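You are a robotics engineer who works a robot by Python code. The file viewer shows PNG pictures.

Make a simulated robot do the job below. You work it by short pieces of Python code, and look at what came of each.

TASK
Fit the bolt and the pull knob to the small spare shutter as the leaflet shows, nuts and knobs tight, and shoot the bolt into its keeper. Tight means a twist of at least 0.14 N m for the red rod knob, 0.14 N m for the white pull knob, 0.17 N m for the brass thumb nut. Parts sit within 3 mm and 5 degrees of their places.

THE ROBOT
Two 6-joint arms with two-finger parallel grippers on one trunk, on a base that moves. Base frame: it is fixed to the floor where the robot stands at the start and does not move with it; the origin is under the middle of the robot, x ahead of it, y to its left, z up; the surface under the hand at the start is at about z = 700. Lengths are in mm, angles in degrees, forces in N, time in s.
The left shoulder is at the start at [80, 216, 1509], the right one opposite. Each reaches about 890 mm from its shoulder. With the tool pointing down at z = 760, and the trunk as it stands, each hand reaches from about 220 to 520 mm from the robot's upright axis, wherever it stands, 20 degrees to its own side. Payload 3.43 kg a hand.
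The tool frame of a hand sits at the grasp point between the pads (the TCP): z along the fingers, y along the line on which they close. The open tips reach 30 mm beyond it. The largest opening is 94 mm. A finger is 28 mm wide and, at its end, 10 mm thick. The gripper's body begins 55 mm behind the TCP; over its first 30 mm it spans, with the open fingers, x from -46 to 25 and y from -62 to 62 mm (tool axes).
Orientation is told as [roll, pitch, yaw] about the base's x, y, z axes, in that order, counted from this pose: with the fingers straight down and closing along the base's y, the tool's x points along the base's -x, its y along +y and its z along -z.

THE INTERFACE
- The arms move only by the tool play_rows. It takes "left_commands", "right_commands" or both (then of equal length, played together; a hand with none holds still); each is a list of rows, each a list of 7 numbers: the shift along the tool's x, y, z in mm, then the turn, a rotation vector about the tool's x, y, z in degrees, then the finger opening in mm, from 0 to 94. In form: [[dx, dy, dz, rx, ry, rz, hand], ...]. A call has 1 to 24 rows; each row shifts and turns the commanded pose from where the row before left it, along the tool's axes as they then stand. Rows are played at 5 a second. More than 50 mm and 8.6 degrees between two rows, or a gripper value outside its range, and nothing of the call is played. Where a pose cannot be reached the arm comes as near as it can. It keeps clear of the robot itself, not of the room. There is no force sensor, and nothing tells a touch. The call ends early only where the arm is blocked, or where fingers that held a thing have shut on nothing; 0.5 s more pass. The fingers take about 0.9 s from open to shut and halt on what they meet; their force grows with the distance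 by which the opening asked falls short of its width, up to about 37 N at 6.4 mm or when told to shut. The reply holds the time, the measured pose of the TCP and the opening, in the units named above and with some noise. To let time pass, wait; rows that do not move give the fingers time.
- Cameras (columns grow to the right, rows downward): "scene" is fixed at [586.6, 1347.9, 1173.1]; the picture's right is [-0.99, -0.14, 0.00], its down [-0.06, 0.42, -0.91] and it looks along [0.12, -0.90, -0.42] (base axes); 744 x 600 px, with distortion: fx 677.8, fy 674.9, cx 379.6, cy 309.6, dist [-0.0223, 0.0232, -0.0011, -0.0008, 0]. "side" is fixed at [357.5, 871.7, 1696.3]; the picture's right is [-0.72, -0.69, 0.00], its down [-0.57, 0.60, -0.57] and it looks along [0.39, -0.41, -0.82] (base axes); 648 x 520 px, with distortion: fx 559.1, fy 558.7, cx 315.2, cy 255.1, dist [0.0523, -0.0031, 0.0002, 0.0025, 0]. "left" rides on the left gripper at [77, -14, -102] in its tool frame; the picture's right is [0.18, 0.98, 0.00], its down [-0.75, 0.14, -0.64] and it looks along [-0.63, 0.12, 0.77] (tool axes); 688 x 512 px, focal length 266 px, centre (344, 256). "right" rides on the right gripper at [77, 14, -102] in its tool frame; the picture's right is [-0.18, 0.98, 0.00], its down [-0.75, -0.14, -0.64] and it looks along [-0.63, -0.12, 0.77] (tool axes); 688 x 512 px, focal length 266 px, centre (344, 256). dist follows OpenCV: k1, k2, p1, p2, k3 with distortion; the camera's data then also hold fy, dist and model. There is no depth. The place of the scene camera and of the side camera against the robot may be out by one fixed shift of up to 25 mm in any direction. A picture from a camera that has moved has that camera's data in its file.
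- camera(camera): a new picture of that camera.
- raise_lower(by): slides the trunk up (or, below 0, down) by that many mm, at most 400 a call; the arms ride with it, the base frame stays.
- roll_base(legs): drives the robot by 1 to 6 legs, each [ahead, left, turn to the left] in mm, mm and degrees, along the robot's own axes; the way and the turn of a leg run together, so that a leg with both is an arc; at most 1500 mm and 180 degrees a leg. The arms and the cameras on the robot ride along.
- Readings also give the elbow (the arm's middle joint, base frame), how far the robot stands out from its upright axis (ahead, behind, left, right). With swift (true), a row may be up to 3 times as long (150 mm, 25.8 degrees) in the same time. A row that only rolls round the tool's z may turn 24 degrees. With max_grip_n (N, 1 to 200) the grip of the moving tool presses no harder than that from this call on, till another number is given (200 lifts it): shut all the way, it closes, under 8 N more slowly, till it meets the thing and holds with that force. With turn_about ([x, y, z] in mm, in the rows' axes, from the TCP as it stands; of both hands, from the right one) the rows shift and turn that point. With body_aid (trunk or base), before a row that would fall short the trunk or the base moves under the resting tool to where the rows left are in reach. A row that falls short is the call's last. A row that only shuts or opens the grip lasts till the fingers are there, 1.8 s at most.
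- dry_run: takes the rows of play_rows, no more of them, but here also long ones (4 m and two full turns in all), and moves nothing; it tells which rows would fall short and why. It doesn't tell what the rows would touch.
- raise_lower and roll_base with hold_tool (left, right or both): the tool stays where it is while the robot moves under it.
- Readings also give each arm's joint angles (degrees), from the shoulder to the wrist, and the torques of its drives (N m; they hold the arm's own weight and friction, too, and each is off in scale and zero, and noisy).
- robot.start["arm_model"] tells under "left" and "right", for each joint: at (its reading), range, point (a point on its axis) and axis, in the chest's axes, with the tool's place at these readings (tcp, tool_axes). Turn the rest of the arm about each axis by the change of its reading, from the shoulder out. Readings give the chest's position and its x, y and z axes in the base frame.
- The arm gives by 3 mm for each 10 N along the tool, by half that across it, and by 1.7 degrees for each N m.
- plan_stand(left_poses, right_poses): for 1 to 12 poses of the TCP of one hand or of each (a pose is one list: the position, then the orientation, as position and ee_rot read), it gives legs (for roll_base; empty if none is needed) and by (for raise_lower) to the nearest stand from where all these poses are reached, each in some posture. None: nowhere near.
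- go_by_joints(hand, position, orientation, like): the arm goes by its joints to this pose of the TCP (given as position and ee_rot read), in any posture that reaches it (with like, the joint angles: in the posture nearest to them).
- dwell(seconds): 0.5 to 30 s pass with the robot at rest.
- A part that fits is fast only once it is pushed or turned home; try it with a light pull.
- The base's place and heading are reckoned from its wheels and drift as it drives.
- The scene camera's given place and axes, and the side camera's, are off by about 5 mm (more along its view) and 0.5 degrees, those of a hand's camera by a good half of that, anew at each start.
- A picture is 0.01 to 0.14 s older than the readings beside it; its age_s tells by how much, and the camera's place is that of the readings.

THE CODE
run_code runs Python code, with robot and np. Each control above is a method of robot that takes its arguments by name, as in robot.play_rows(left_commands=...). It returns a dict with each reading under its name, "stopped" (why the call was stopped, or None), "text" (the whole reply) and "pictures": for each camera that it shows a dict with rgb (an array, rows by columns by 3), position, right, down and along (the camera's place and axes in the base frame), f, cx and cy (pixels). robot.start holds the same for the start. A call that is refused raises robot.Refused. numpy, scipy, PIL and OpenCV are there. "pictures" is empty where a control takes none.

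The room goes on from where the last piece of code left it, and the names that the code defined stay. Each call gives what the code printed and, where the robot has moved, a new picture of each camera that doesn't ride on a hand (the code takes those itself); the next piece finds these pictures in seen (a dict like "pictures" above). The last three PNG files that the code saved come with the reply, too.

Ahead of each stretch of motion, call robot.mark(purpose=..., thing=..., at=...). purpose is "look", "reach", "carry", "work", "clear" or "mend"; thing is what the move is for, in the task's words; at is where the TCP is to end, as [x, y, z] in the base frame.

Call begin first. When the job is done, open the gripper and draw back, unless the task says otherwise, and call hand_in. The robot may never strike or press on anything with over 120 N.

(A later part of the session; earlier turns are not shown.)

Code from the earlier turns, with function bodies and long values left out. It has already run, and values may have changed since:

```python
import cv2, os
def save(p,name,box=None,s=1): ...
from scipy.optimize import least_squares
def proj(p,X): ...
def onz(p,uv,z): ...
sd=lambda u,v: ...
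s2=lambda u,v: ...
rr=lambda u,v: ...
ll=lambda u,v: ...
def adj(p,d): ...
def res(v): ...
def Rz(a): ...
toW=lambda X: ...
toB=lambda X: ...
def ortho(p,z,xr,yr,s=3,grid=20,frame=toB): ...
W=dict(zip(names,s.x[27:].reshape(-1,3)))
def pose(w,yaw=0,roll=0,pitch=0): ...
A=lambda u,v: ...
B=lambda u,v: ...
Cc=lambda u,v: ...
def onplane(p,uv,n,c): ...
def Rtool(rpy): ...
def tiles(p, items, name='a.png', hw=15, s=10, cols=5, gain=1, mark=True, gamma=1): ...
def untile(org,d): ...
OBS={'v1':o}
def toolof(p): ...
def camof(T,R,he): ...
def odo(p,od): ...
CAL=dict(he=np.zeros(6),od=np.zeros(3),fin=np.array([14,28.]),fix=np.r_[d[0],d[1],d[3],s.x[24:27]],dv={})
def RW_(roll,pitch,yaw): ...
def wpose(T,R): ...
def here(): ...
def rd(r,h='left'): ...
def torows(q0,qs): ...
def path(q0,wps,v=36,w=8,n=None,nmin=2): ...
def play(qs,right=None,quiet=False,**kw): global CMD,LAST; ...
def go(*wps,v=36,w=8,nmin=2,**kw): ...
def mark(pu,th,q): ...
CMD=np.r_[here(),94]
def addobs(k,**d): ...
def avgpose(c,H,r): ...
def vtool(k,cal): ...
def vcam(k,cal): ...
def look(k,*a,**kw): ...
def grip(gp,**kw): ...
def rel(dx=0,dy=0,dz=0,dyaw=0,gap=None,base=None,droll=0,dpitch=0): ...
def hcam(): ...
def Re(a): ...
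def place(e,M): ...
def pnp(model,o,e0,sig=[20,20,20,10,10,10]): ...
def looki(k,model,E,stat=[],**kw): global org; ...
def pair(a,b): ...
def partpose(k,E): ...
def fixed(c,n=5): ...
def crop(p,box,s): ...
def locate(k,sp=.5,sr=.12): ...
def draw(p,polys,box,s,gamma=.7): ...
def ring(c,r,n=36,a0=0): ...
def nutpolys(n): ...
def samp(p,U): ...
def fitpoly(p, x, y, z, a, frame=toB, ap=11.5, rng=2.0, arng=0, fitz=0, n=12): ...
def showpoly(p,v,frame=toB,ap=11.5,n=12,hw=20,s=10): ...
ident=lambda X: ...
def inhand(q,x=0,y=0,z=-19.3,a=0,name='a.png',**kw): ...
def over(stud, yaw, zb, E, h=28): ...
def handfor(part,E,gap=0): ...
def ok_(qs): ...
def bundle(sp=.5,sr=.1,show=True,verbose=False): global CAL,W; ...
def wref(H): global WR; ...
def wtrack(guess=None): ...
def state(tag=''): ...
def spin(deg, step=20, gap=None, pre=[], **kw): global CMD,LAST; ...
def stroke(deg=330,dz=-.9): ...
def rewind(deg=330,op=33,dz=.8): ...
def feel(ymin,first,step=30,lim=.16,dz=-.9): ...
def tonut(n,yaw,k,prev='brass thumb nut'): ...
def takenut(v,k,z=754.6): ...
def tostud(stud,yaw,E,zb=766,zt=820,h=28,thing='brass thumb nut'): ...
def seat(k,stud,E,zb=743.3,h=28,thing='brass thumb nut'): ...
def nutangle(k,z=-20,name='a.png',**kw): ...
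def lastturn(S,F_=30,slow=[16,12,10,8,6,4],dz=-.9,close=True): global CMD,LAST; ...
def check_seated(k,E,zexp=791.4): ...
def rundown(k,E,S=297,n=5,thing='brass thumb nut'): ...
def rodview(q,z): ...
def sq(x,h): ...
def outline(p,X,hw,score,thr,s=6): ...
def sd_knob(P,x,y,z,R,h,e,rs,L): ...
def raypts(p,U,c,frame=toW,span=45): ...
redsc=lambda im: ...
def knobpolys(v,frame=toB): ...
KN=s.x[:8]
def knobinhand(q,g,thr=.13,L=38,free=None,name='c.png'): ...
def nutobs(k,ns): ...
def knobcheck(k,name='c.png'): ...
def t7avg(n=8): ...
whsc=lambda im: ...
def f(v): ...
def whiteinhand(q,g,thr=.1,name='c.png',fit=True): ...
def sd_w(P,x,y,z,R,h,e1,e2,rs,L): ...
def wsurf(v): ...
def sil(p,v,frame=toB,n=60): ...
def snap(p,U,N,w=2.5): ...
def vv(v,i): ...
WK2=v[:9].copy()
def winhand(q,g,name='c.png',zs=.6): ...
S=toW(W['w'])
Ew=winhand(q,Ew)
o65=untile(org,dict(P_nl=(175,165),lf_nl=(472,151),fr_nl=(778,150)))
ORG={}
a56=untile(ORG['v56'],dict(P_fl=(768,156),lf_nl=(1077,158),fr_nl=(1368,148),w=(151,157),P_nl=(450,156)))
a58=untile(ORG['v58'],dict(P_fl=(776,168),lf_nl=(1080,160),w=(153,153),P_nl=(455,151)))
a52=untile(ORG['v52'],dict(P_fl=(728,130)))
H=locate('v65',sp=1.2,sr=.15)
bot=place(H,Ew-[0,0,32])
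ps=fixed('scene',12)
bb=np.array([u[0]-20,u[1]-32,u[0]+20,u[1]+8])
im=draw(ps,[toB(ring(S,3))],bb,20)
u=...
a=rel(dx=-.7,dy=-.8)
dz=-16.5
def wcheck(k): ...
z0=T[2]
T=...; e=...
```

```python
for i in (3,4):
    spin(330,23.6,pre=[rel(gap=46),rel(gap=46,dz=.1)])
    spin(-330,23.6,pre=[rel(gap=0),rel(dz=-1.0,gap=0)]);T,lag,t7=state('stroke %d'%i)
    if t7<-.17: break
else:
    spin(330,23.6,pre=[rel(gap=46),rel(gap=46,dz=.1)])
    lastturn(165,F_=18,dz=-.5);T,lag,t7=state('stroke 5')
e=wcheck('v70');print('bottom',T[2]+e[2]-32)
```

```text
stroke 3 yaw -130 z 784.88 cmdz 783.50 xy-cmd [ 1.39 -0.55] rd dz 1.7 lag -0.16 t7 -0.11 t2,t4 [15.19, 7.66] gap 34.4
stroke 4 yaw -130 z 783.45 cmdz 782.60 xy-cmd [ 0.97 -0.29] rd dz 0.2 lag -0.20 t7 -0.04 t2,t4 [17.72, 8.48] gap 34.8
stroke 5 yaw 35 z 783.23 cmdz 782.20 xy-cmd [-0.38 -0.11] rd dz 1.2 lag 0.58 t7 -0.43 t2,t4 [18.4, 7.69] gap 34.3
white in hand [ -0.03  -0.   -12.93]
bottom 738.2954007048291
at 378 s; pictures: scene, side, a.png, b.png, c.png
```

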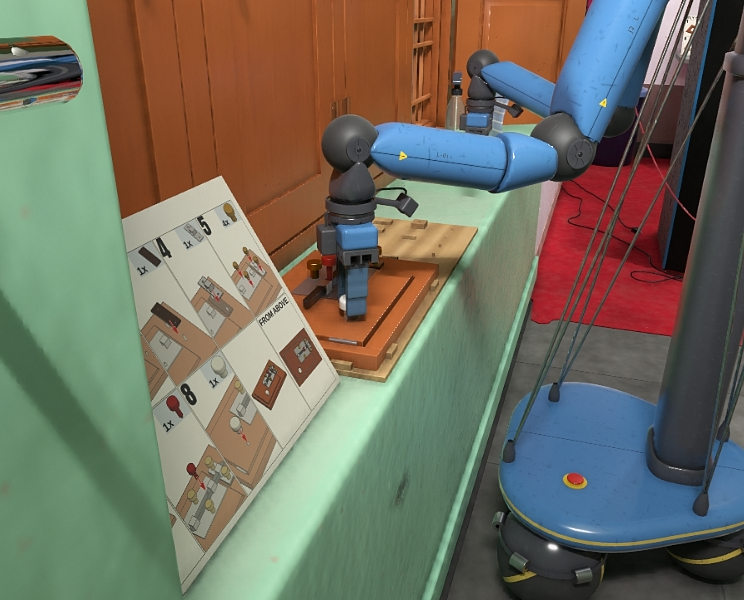

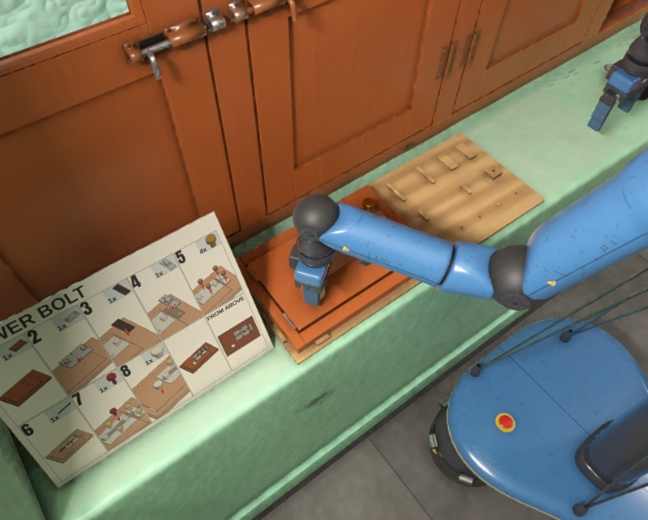

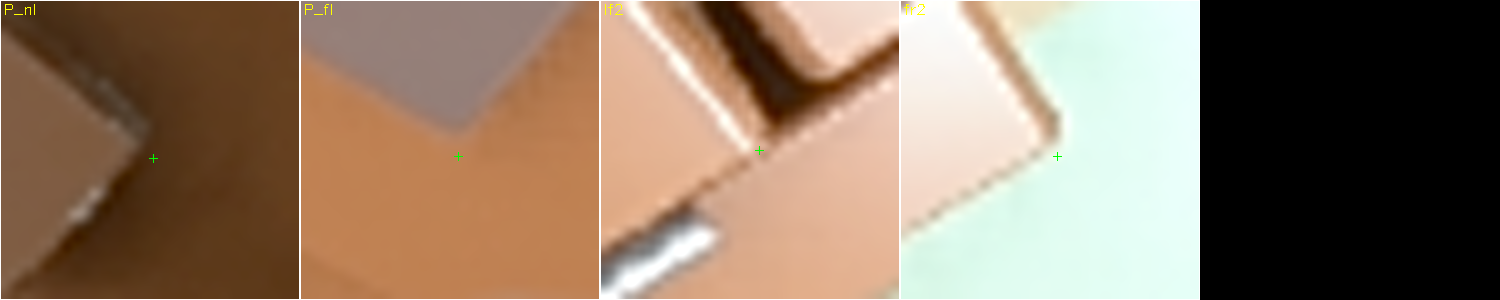

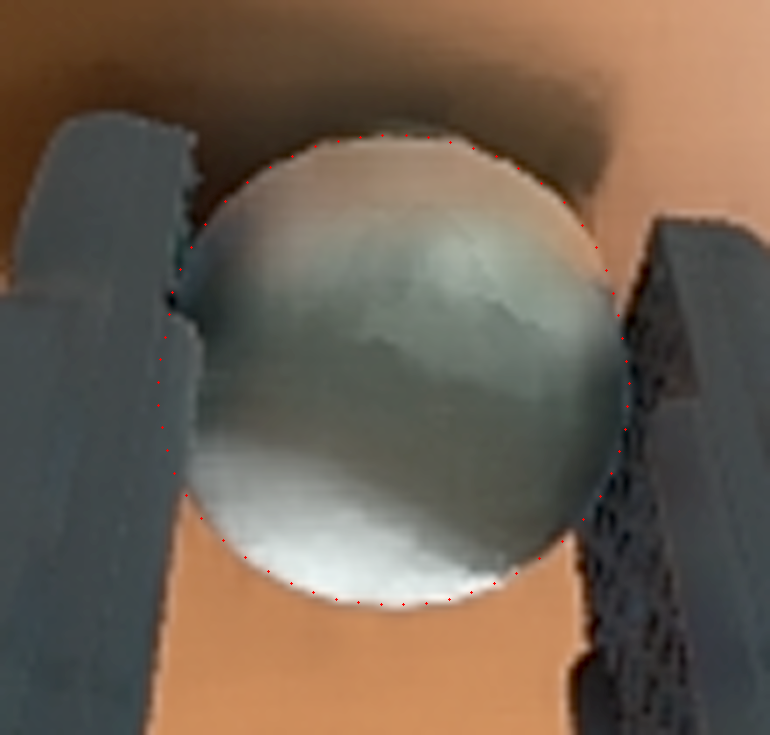

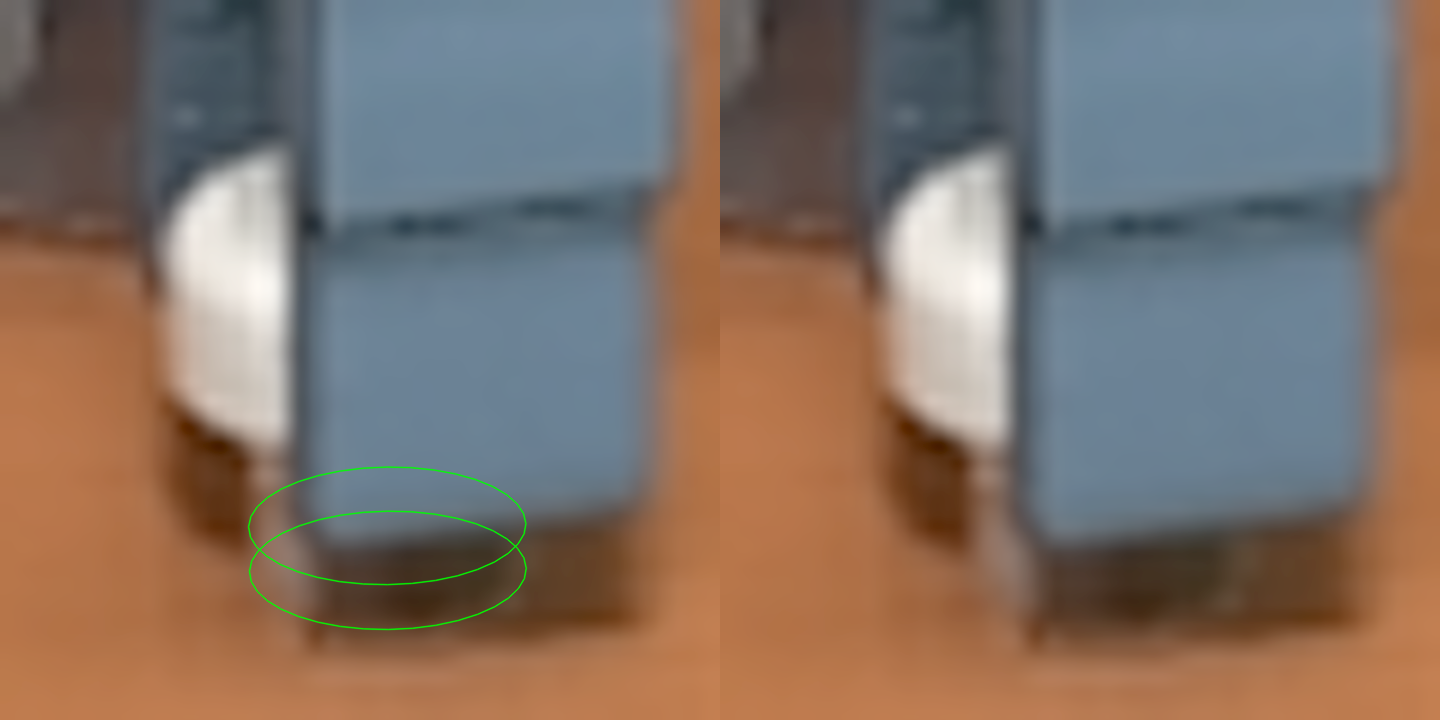

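```python
ps=fixed('scene',40);pd=fixed('side',30);PS=ps;PD=pd
def up(p,b,s):
    im=cv2.resize(p['rgb'][b[1]:b[3],b[0]:b[2]],None,fx=s,fy=s,interpolation=cv2.INTER_LANCZOS4).astype(float)
    lo,hi=np.percentile(im,[.3,99.7]);return np.clip((im-lo)/(hi-lo)*255,0,255).astype(np.uint8)
B7=(180,450,244,544);save(up(ps,B7,14),'a.png')
B8=(222,374,268,440);save(up(ps,B8,18),'b.png')
BA=(276,324,326,392);save(up(ps,BA,18),'c.png')
```

```text
at 378 s; pictures: a.png, b.png, c.png
```

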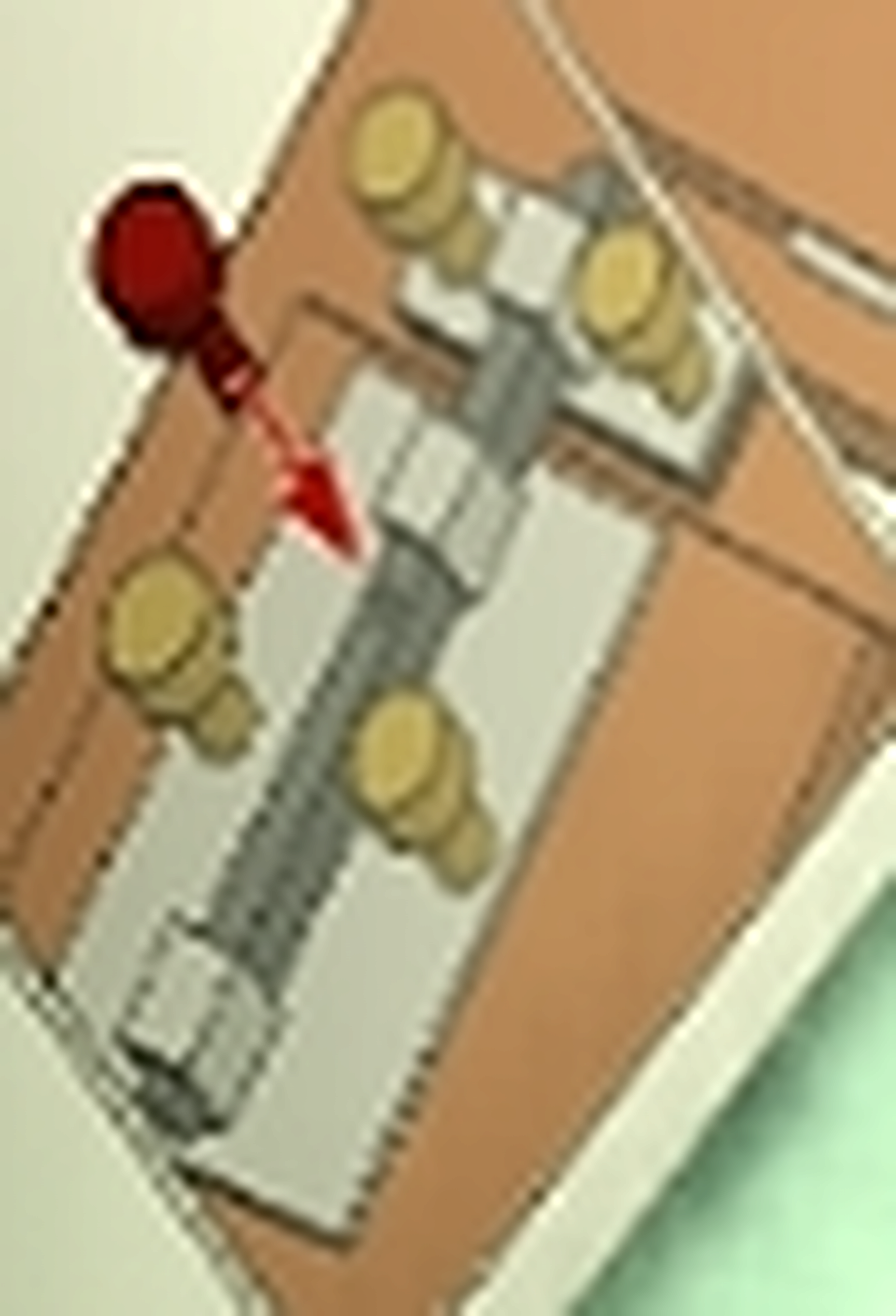

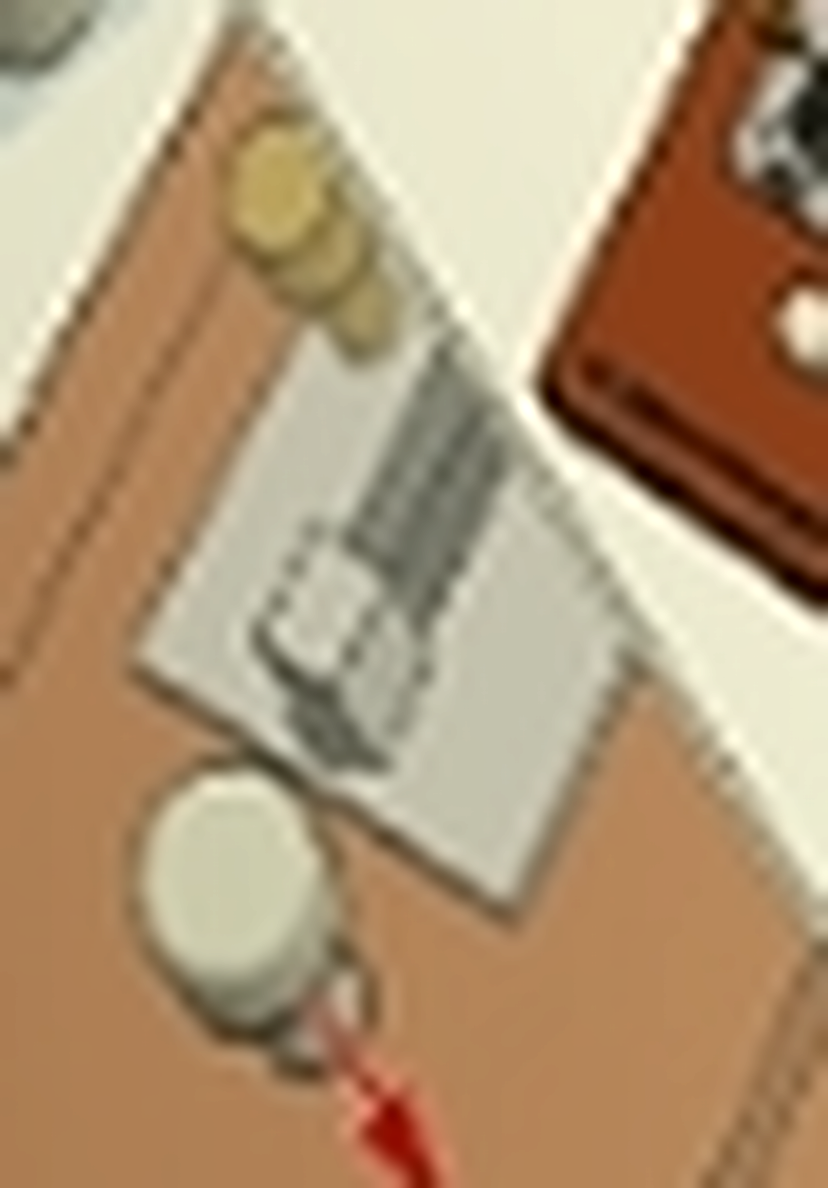

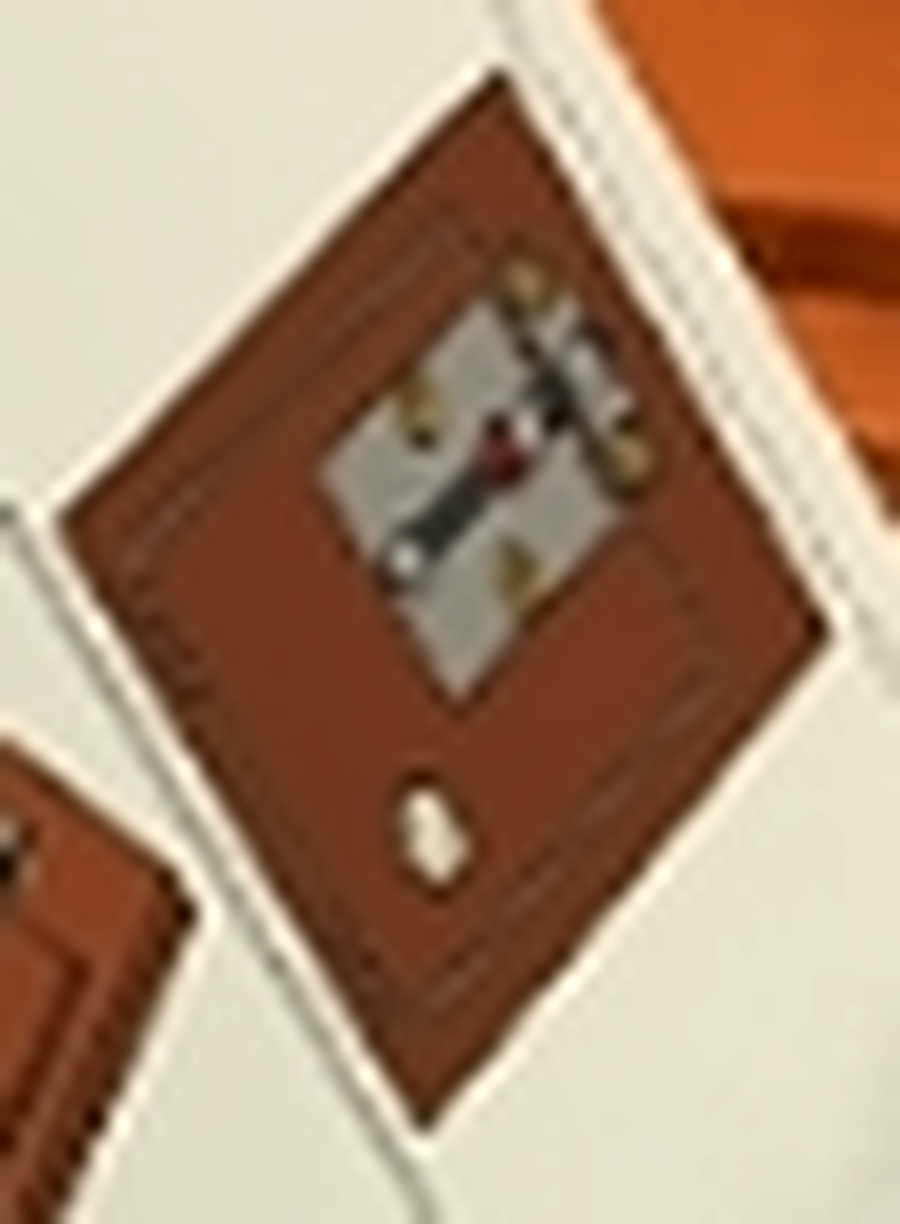

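```python
PT=[((678.7,537.6,741),(345,1232)),((678.7,397.5,741),(660,525)),((774.9,397.2,741),(360,357)),((763,467.3,769),(158,615)),((690.9,467.4,769),(398,742)),((762.6,369.4,769),(395,143)),((690.6,369.4,769),(622,280)),
((735.7,529.6,756),(122,1030)),((717.3,529.6,756),(180,1066)),((735.7,507.8,756),(175,915)),((717.3,507.8,756),(235,955)),((735.5,427.6,756),(378,505)),((717.2,427.6,756),(436,542)),((735.5,405.8,756),(422,408)),((717.2,405.8,756),(482,445)),((736,380.4,757.5),(484,280)),((717,380.4,757.5),(545,315)),((616,395,738),(870,630))]
X=np.array([a for a,b in PT]);U=np.array([b for a,b in PT],float);X0=np.array([726.5,467.4,750])
def pj(v,X):
    Y=(np.asarray(X,float)-X0)/100;return (Y@v[:6].reshape(2,3).T+v[6:8])/(1+Y@v[8:11])[...,None]
A_=np.linalg.lstsq(np.c_[(X-X0)/100,np.ones(len(X))],U,rcond=None)[0]
s=least_squares(lambda v:np.r_[(pj(v,X)-U).ravel(),v[8:]*20],np.r_[A_[:3].T.ravel(),A_[3],0,0,0]);v7=s.x;print(np.std(s.fun),v7[8:])
for nm,uv in [('knob top',(152,250)),('arrow tip',(360,565)),('stem end',(235,385)),('hole',(395,605))]:
    r=least_squares(lambda w:pj(v7,[726.6,w[0],w[1]])-uv,[440,780]);print(nm,r.x)
def rodpoly(yc):
    P=[]
    for sg in(-1,1):
        P+=[[726.6+a*6,yc+sg*89.5,747.2+b*6] for a in(-1,1) for b in(-1,1)]+[[726.6+a*3.2,yc+sg*95,747.2+b*3.2] for a in(-1,1) for b in(-1,1)]
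    return np.array(P)
I=up(PS,B7,14);out=[]
for yc in (432,435,437.5,440.5):
    im=I.copy();P=pj(v7,rodpoly(yc));cv2.polylines(im,[cv2.convexHull(np.round(P).astype(np.int32))],True,(0,0,255),1)
    cv2.polylines(im,[np.round(pj(v7,ring([726.6,yc,753.2],3))).astype(np.int32)],True,(0,0,255),1)
    for u in pj(v7,X): cv2.drawMarker(im,tuple(np.round(u).astype(int)),(0,200,0),0,7)
    out.append(np.vstack([im[110:310,480:700],im[490:690,300:520],im[980:1200,70:290]]))
save(np.hstack(out),'a.png',s=2)
```

```text
3.497682754554471 [-0.01 -0.06 -0.07]
knob top [437.58 842.64]
arrow tip [440.09 762.6 ]
stem end [439.64 810.66]
hole [438.95 749.79]
at 378 s; pictures: a.png
```

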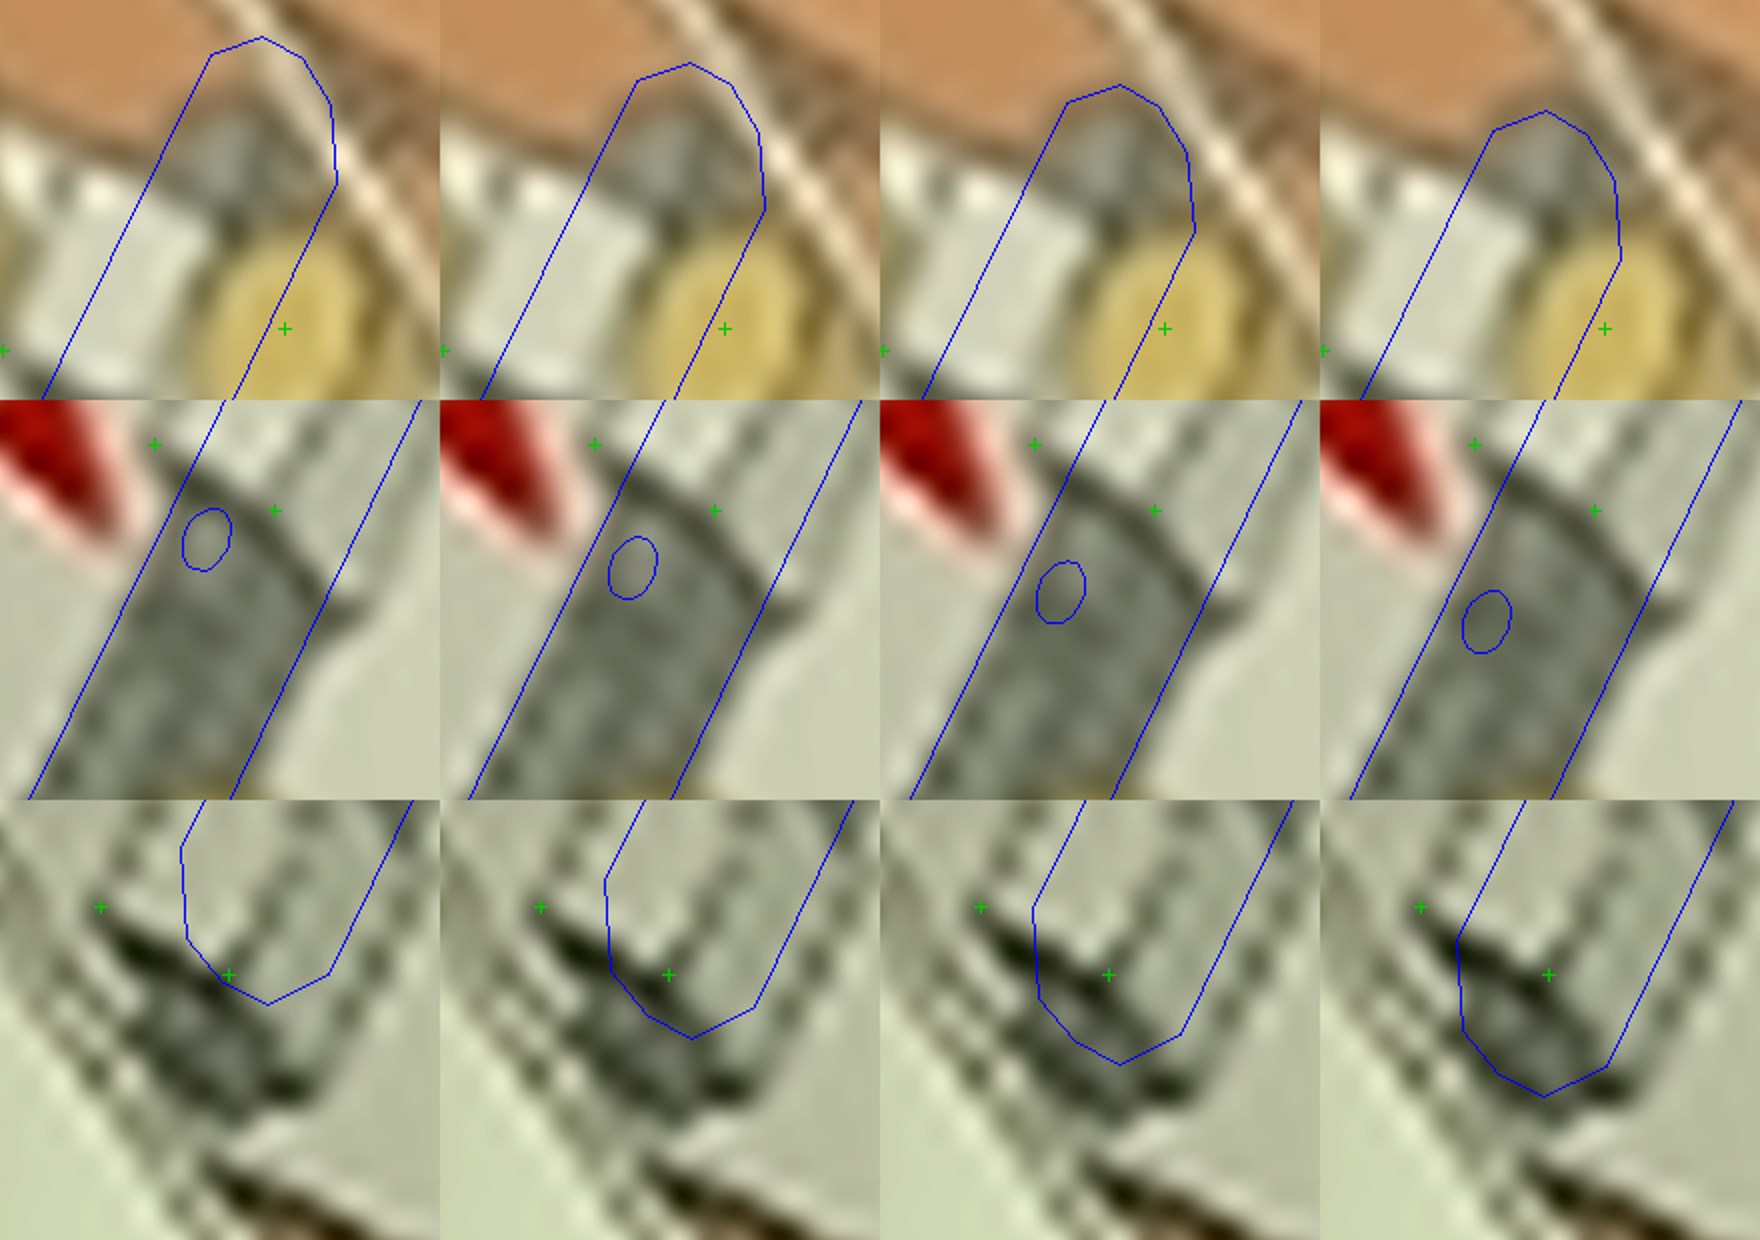

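```python
PT=[((826,677.5,732),(60,520)),((826,318.3,732),(500,70)),((588,318.6,732),(832,628)),((588,677.5,732),(425,1135)),((763,467.3,769),(418,410)),((690.9,467.4,769),(515,580)),((762.6,369.4,769),(522,283)),((690.6,369.4,769),(628,462)),((655.3,587.5,768),(432,838)),((775,537.2,741),(318,468)),((678.7,537.6,741),(458,708))]
X=np.array([a for a,b in PT]);U=np.array([b for a,b in PT],float)
A_=np.linalg.lstsq(np.c_[(X-X0)/100,np.ones(len(X))],U,rcond=None)[0]
s=least_squares(lambda v:np.r_[(pj(v,X)-U).ravel(),v[8:]*5],np.r_[A_[:3].T.ravel(),A_[3],0,0,0]);vA=s.x;print(np.std(s.fun),vA[8:])
print(least_squares(lambda w:pj(vA,[w[0],w[1],788])-(503,455),[726,440]).x)
u=(int(455/2),int(635/2));save(np.hstack([up(PD,(216,312,266,362),16),up(PD,(175,332,225,382),16)]),'a.png');save(up(PS,(248,354,292,414),18),'b.png')
# red knob's present place from the last clear hand view
p=vcam('v65',CAL);c=np.array([726.5,491.6,775]);U,b=outline(p,toB(c),55,redsc,.42);P=raypts(p,U,c)
print(least_squares(lambda v:np.r_[sd_knob(P,v[0],v[1],v[2],12,*KN[4:7],38).min(1),(v[2]-791.4)*3],[726.5,491.6,791.4],loss='cauchy',f_scale=.3).x)
```

```text
2.478760978939192 [-0.   -0.03  0.01]
[726.9  432.72]
[727.08 488.36 788.25]
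at 378 s; pictures: a.png, b.png
```

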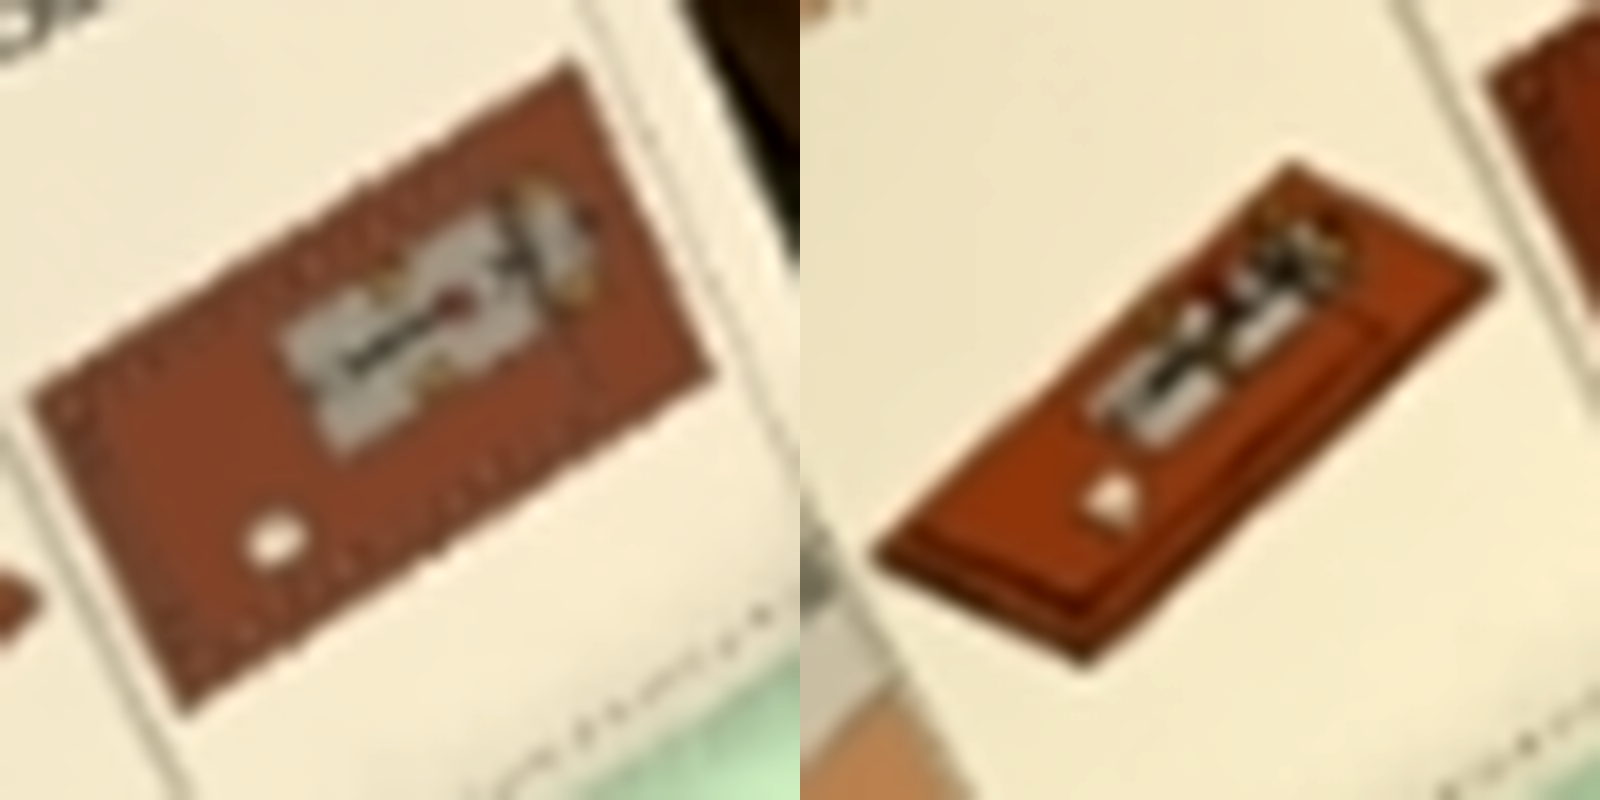

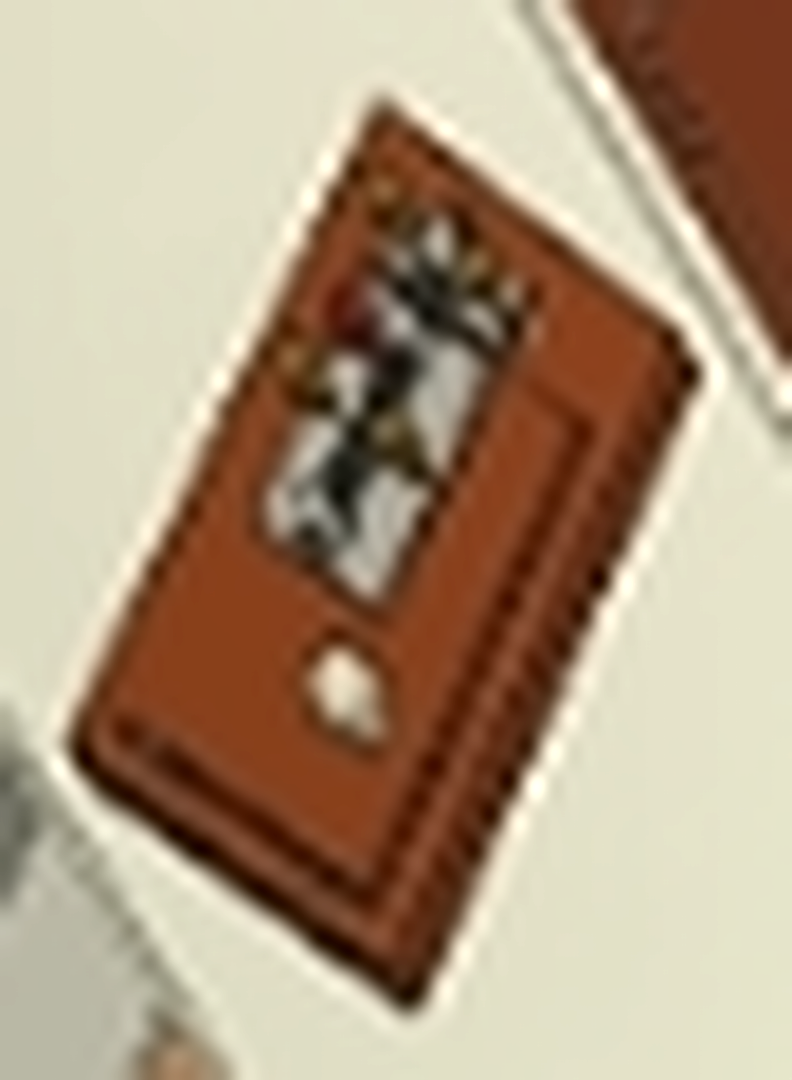

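```python
def topmodel(yc,ky=None,zc=None):
    # label image, 1 px = 1 mm; rows: x 570..850, cols: y 300..700
    L=np.zeros((280*2,400*2),np.uint8);Ed=np.zeros_like(L)
    def P(x,y,z):
        k=1 if zc is None else zc/(zc-(z-732));return (int(round((498+(y-498)*k-300)*2*16)),int(round((707+(x-707)*k-570)*2*16)))
    def shape(pts,l):
        pts=np.array(pts,np.int32);cv2.fillPoly(L,[pts],l,shift=4);cv2.fillPoly(Ed,[pts],0,shift=4);cv2.polylines(Ed,[pts],True,1,3,shift=4)
    rect=lambda x0,x1,y0,y1,z,l:shape([P(x0,y0,z),P(x1,y0,z),P(x1,y1,z),P(x0,y1,z)],l)
    circ=lambda x,y,z,r,l:shape([P(*a) for a in ring([x,y,z],r)],l)
    rect(587.5,826.5,318,678,732,1);rect(616,798,394.5,654,738,1);rect(678.6,774.9,397.5,537.5,741,2);rect(678.6,774.6,353.4,385.4,741,2)
    shape([P(726.6+a,yc+b,753) for a,b in[(-6,-89.5),(-3.2,-95),(3.2,-95),(6,-89.5),(6,89.5),(3.2,95),(-3.2,95),(-6,89.5)]],3)
    for y0 in(507.6,405.6,358.4): rect(717.4,735.8,y0,y0+22,756,2)
    for n in['pn','pf','kn','kf']: circ(*toW(W['N'+n]),12,4)
    circ(655.3,587.5,766,18,5);circ(726.6,yc if ky is None else ky,789,12,6)
    L[Ed>0]=7;return L
def topfit(p,quad,ycs,zc=None):
    quad=np.array(quad,float);b=np.r_[np.floor(quad.min(0))-4,np.ceil(quad.max(0))+4].astype(int);I=p['rgb'][b[1]:b[3],b[0]:b[2]].astype(float);s=8
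    src=np.float32([[(y-300)*2,(x-570)*2] for x,y in[(826.5,678),(826.5,318),(587.5,318),(587.5,678)]])
    m=np.zeros(I.shape[:2],np.uint8);cv2.fillPoly(m,[np.round(quad-b[:2]).astype(np.int32)],1);m=m>0
    def res(v,Ls):
        Hm=cv2.getPerspectiveTransform(src,np.float32((quad+v[:8].reshape(4,2)-b[:2]+.5)*s-.5));cols=[]
        for l in Ls:
            w=cv2.warpPerspective(l,Hm,(I.shape[1]*s,I.shape[0]*s),flags=cv2.INTER_LINEAR)
            g=cv2.GaussianBlur(w,(0,0),abs(v[8])*s+.3);g=cv2.resize(g,I.shape[1::-1],interpolation=cv2.INTER_LINEAR);g=g+v[9]*(g-cv2.GaussianBlur(g,(0,0),1.));cols.append(g[m])
        A_=np.c_[np.array(cols).T,np.ones(m.sum())];return (A_@np.linalg.lstsq(A_,I[m],rcond=None)[0]-I[m]).ravel()
    v=np.r_[np.zeros(8),.45,.3];out=[]
    for yc in ycs:
        L=topmodel(yc,zc=zc);Ls=[cv2.GaussianBlur((L==i).astype(np.float32),(0,0),1.5) for i in range(1,8)]
        J=lambda v,Ls:np.stack([(res(v+e,Ls)-res(v-e,Ls))/.1 for e in np.eye(10)*.05],1)
        r=least_squares(res,v,jac=J,args=(Ls,),max_nfev=6);v=r.x;out.append(round(float(np.sqrt(np.mean(r.fun**2))),3))
    return out
ycs=[440,432,435,438,441,444,447]
qs_=[((x+.5)/18-.5+BA[0],(y+.5)/18-.5+BA[1]) for x,y in[(60,520),(500,70),(832,628),(425,1135)]]
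qd_=[((x+.5)/16-.5+216,(y+.5)/16-.5+312) for x,y in[(25,400),(570,58),(718,375),(185,718)]]
for zc in (None,700):
    print(zc,'scene',dict(zip(ycs,topfit(PS,qs_,ycs,zc))));print(zc,'side',dict(zip(ycs,topfit(PD,qd_,ycs,zc))))
```

```text
None scene {440: 6.737, 432: 7.114, 435: 6.917, 438: 6.735, 441: 6.78, 444: 6.946, 447: 7.103}
None side {440: 4.631, 432: 4.908, 435: 4.791, 438: 4.656, 441: 4.636, 444: 4.673, 447: 4.729}
700 scene {440: 8.22, 432: 8.667, 435: 8.586, 438: 8.341, 441: 8.185, 444: 8.205, 447: 8.332}
700 side {440: 5.369, 432: 5.511, 435: 5.53, 438: 5.439, 441: 5.336, 444: 5.302, 447: 5.314}
at 378 s; pictures: none, as the robot has not moved
```

```python
mark('clear','white pull knob',rel(dz=24))
grip(46,quiet=True)
t=np.array([726.0,491.8,805.0,0,0,0,38.]);mark('reach','red rod knob',t)
qs=ok_(path(CMD,[rel(dz=23),rel(dz=45,dx=13,dy=-17,dyaw=-7),rel(dx=-11,dy=15,dz=29,dyaw=4,gap=44,base=t),rel(dz=17,gap=42,base=t),t],v=22))
print(np.round(qs,1));play(qs)
q=look('v71',['P_nl','P_fl','lf_nr','fr_nr']);E3=knobinhand(q,[0,0,-14.2],thr=.2,name='c.png')
```

```text
[[654.6 587.  793.1   0.    0.   35.   46. ]
 [655.8 585.4 811.7   0.    0.   34.3  46. ]
 [667.1 570.6 827.    0.    0.   28.3  46. ]
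 [679.2 554.6 830.4   0.    0.   21.8  45.8]
 [693.3 535.9 832.6   0.    0.   14.3  45.3]
 [707.3 517.2 833.8   0.    0.    7.4  44.6]
 [720.5 499.3 831.3   0.    0.    1.9  43.4]
 [726.  491.8 816.2   0.    0.    0.   40.7]
 [726.  491.8 805.    0.    0.    0.   38. ]]
cmd [726.  491.8 805.    0.    0.    0.   38. ] 
  err [ 1.51 -1.52 -0.58  0.29  0.11 -0.12] rd-cam [-0.49  0.83  0.28  0.11  0.09  0.02] gap 37.3 
  q [21.0, 17.6, 0.0, 85.6, -0.4, -103.3, -21.2] tq [-0.33, 19.12, 0.44, 8.69, 0.07, 0.02, 0.02] chest 1308.9
knob in hand [ -2.96  -0.78 -10.59  78.27] 0.9493751392177845
at 381 s; pictures: scene, side, b.png, a.png, c.png
```

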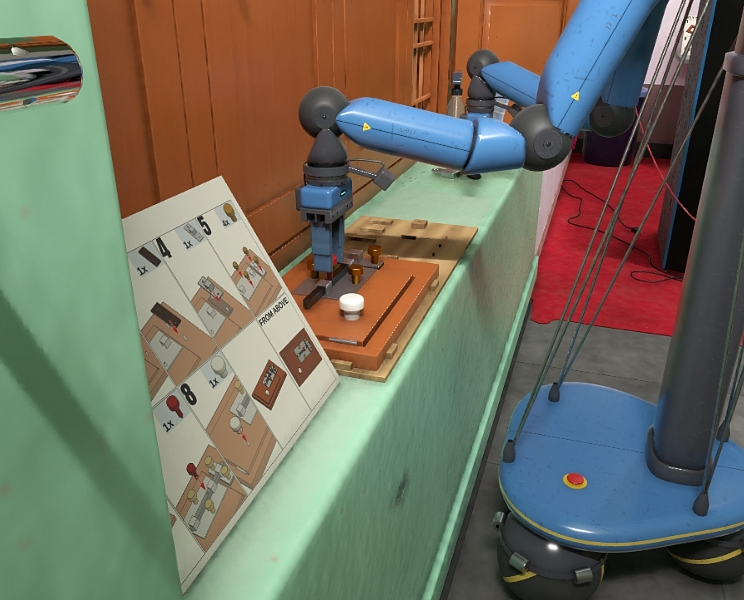

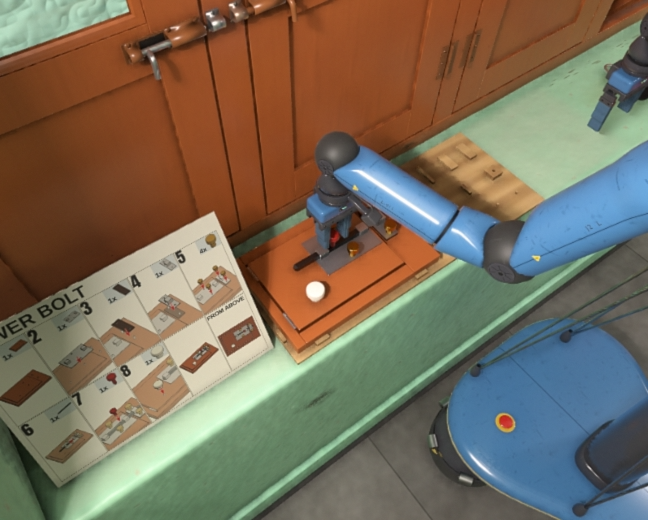

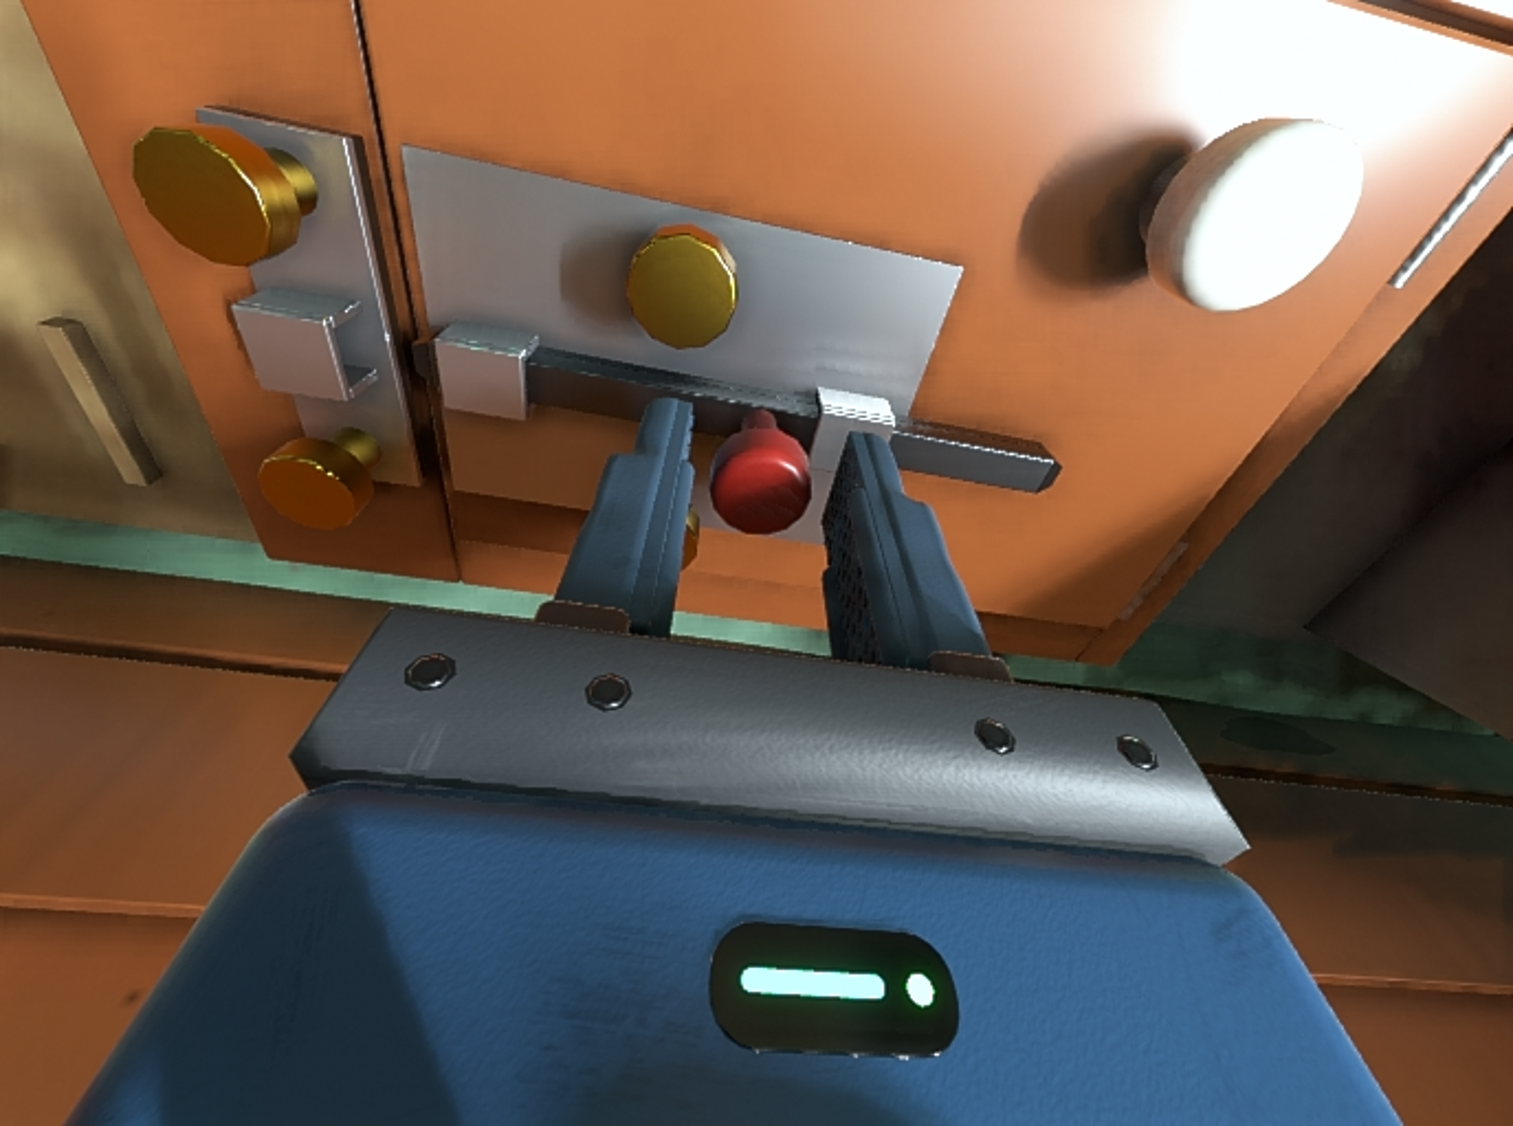

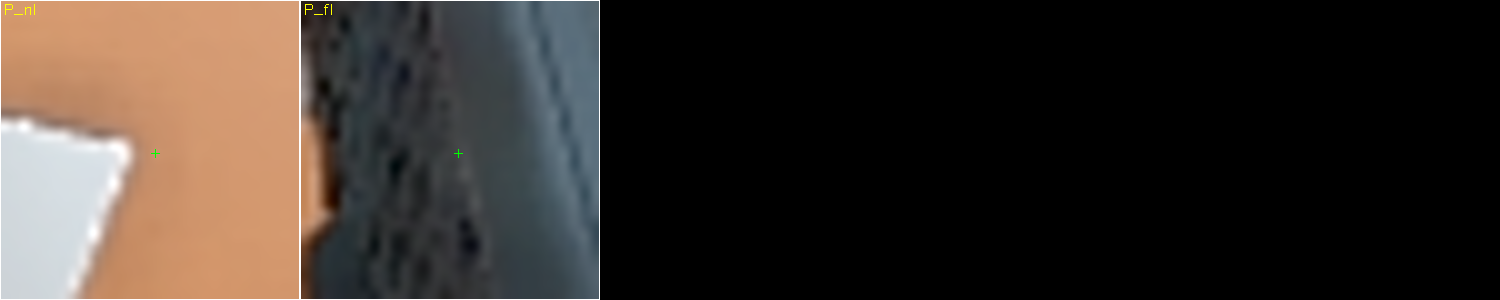

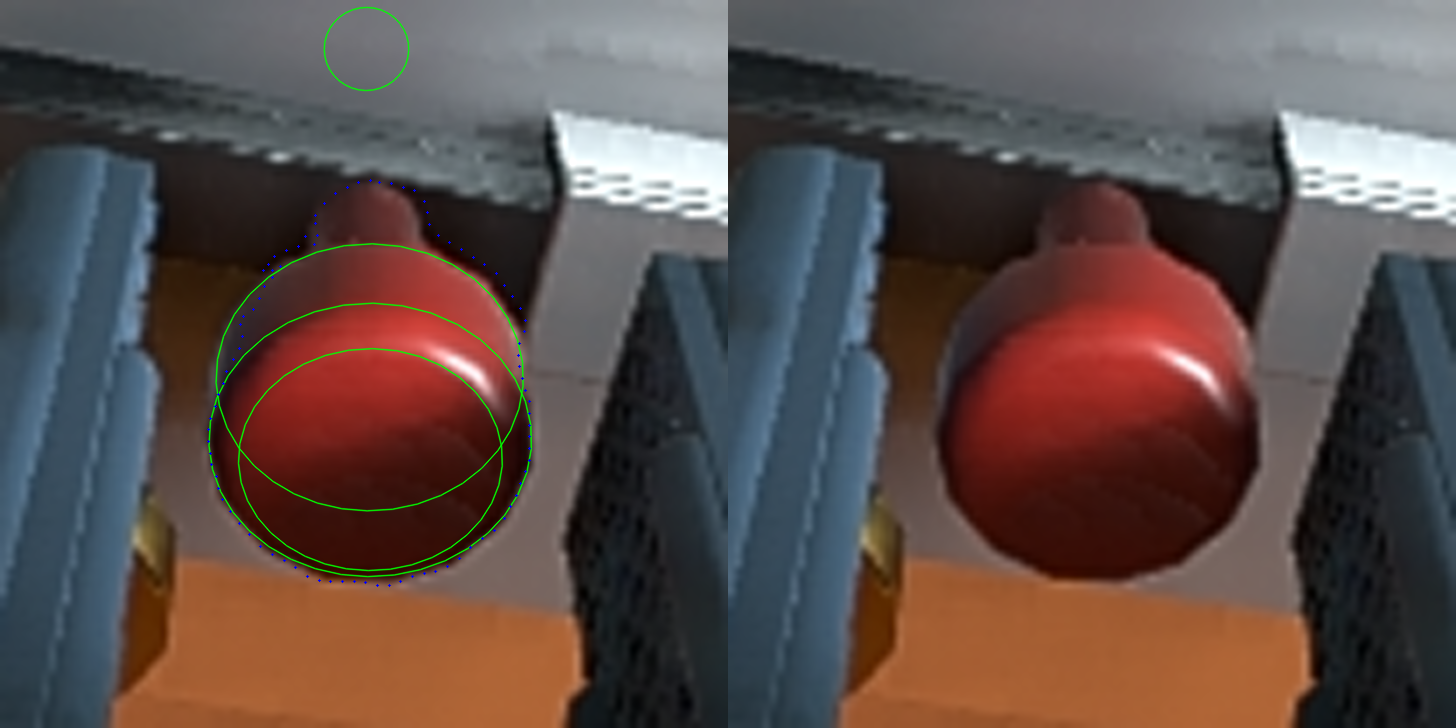

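```python
addobs('v71',P_nl=(134,143));im=nutobs('v71',['pn','kn','kf']);H=locate('v71',sp=1.2,sr=.15);print(H)
dy=439.3-H[1];t=rel(dy=dy,dx=-.3,gap=0);mark('work','bolt',t)
grip(0,max_grip_n=12,quiet=True)
play([rel(dy=dy*f,dx=-.3*f) for f in (.06,.17,.28,.38,.48,.60,.73,.85,.95,1)])
q=look('v72',['P_nl','lf_nr','fr_nr']);im=nutobs('v72',['pn','kn','kf']);save(im,'c.png')
```

```text
pn [-0.02 -1.49] 1.89
kn [ 0.29 -0.39] 2.13
kf [-1.    0.24] 1.47
v71 pose-cmd [ 0.64  0.55  0.73  0.07 -0.   -0.27] res px [-0.3  0.1  0.5 -0.   0.1 -0.3 -0.2  0.5]
[726.64 492.35 805.73   0.07  -0.    -0.27]
cmd [725.7  438.75 805.     0.     0.     0.     0.  ] 
  err [ 1.11 -2.14  0.93  0.39  0.12 -0.11] rd-cam [0.53 1.32 0.97 0.11 0.08 0.01] gap 23.8 
  q [14.6, 15.0, 0.0, 89.4, -0.5, -104.4, -14.7] tq [-1.02, 17.04, 0.41, 8.18, 0.18, -0.11, -0.05] chest 1308.8
pn [-0.02 -0.88] 2.03
kn [ 0.3  -1.68] 1.86
kf [ 0.55 -1.3 ] 1.62
at 385 s; pictures: scene, side, b.png, a.png, c.png
```

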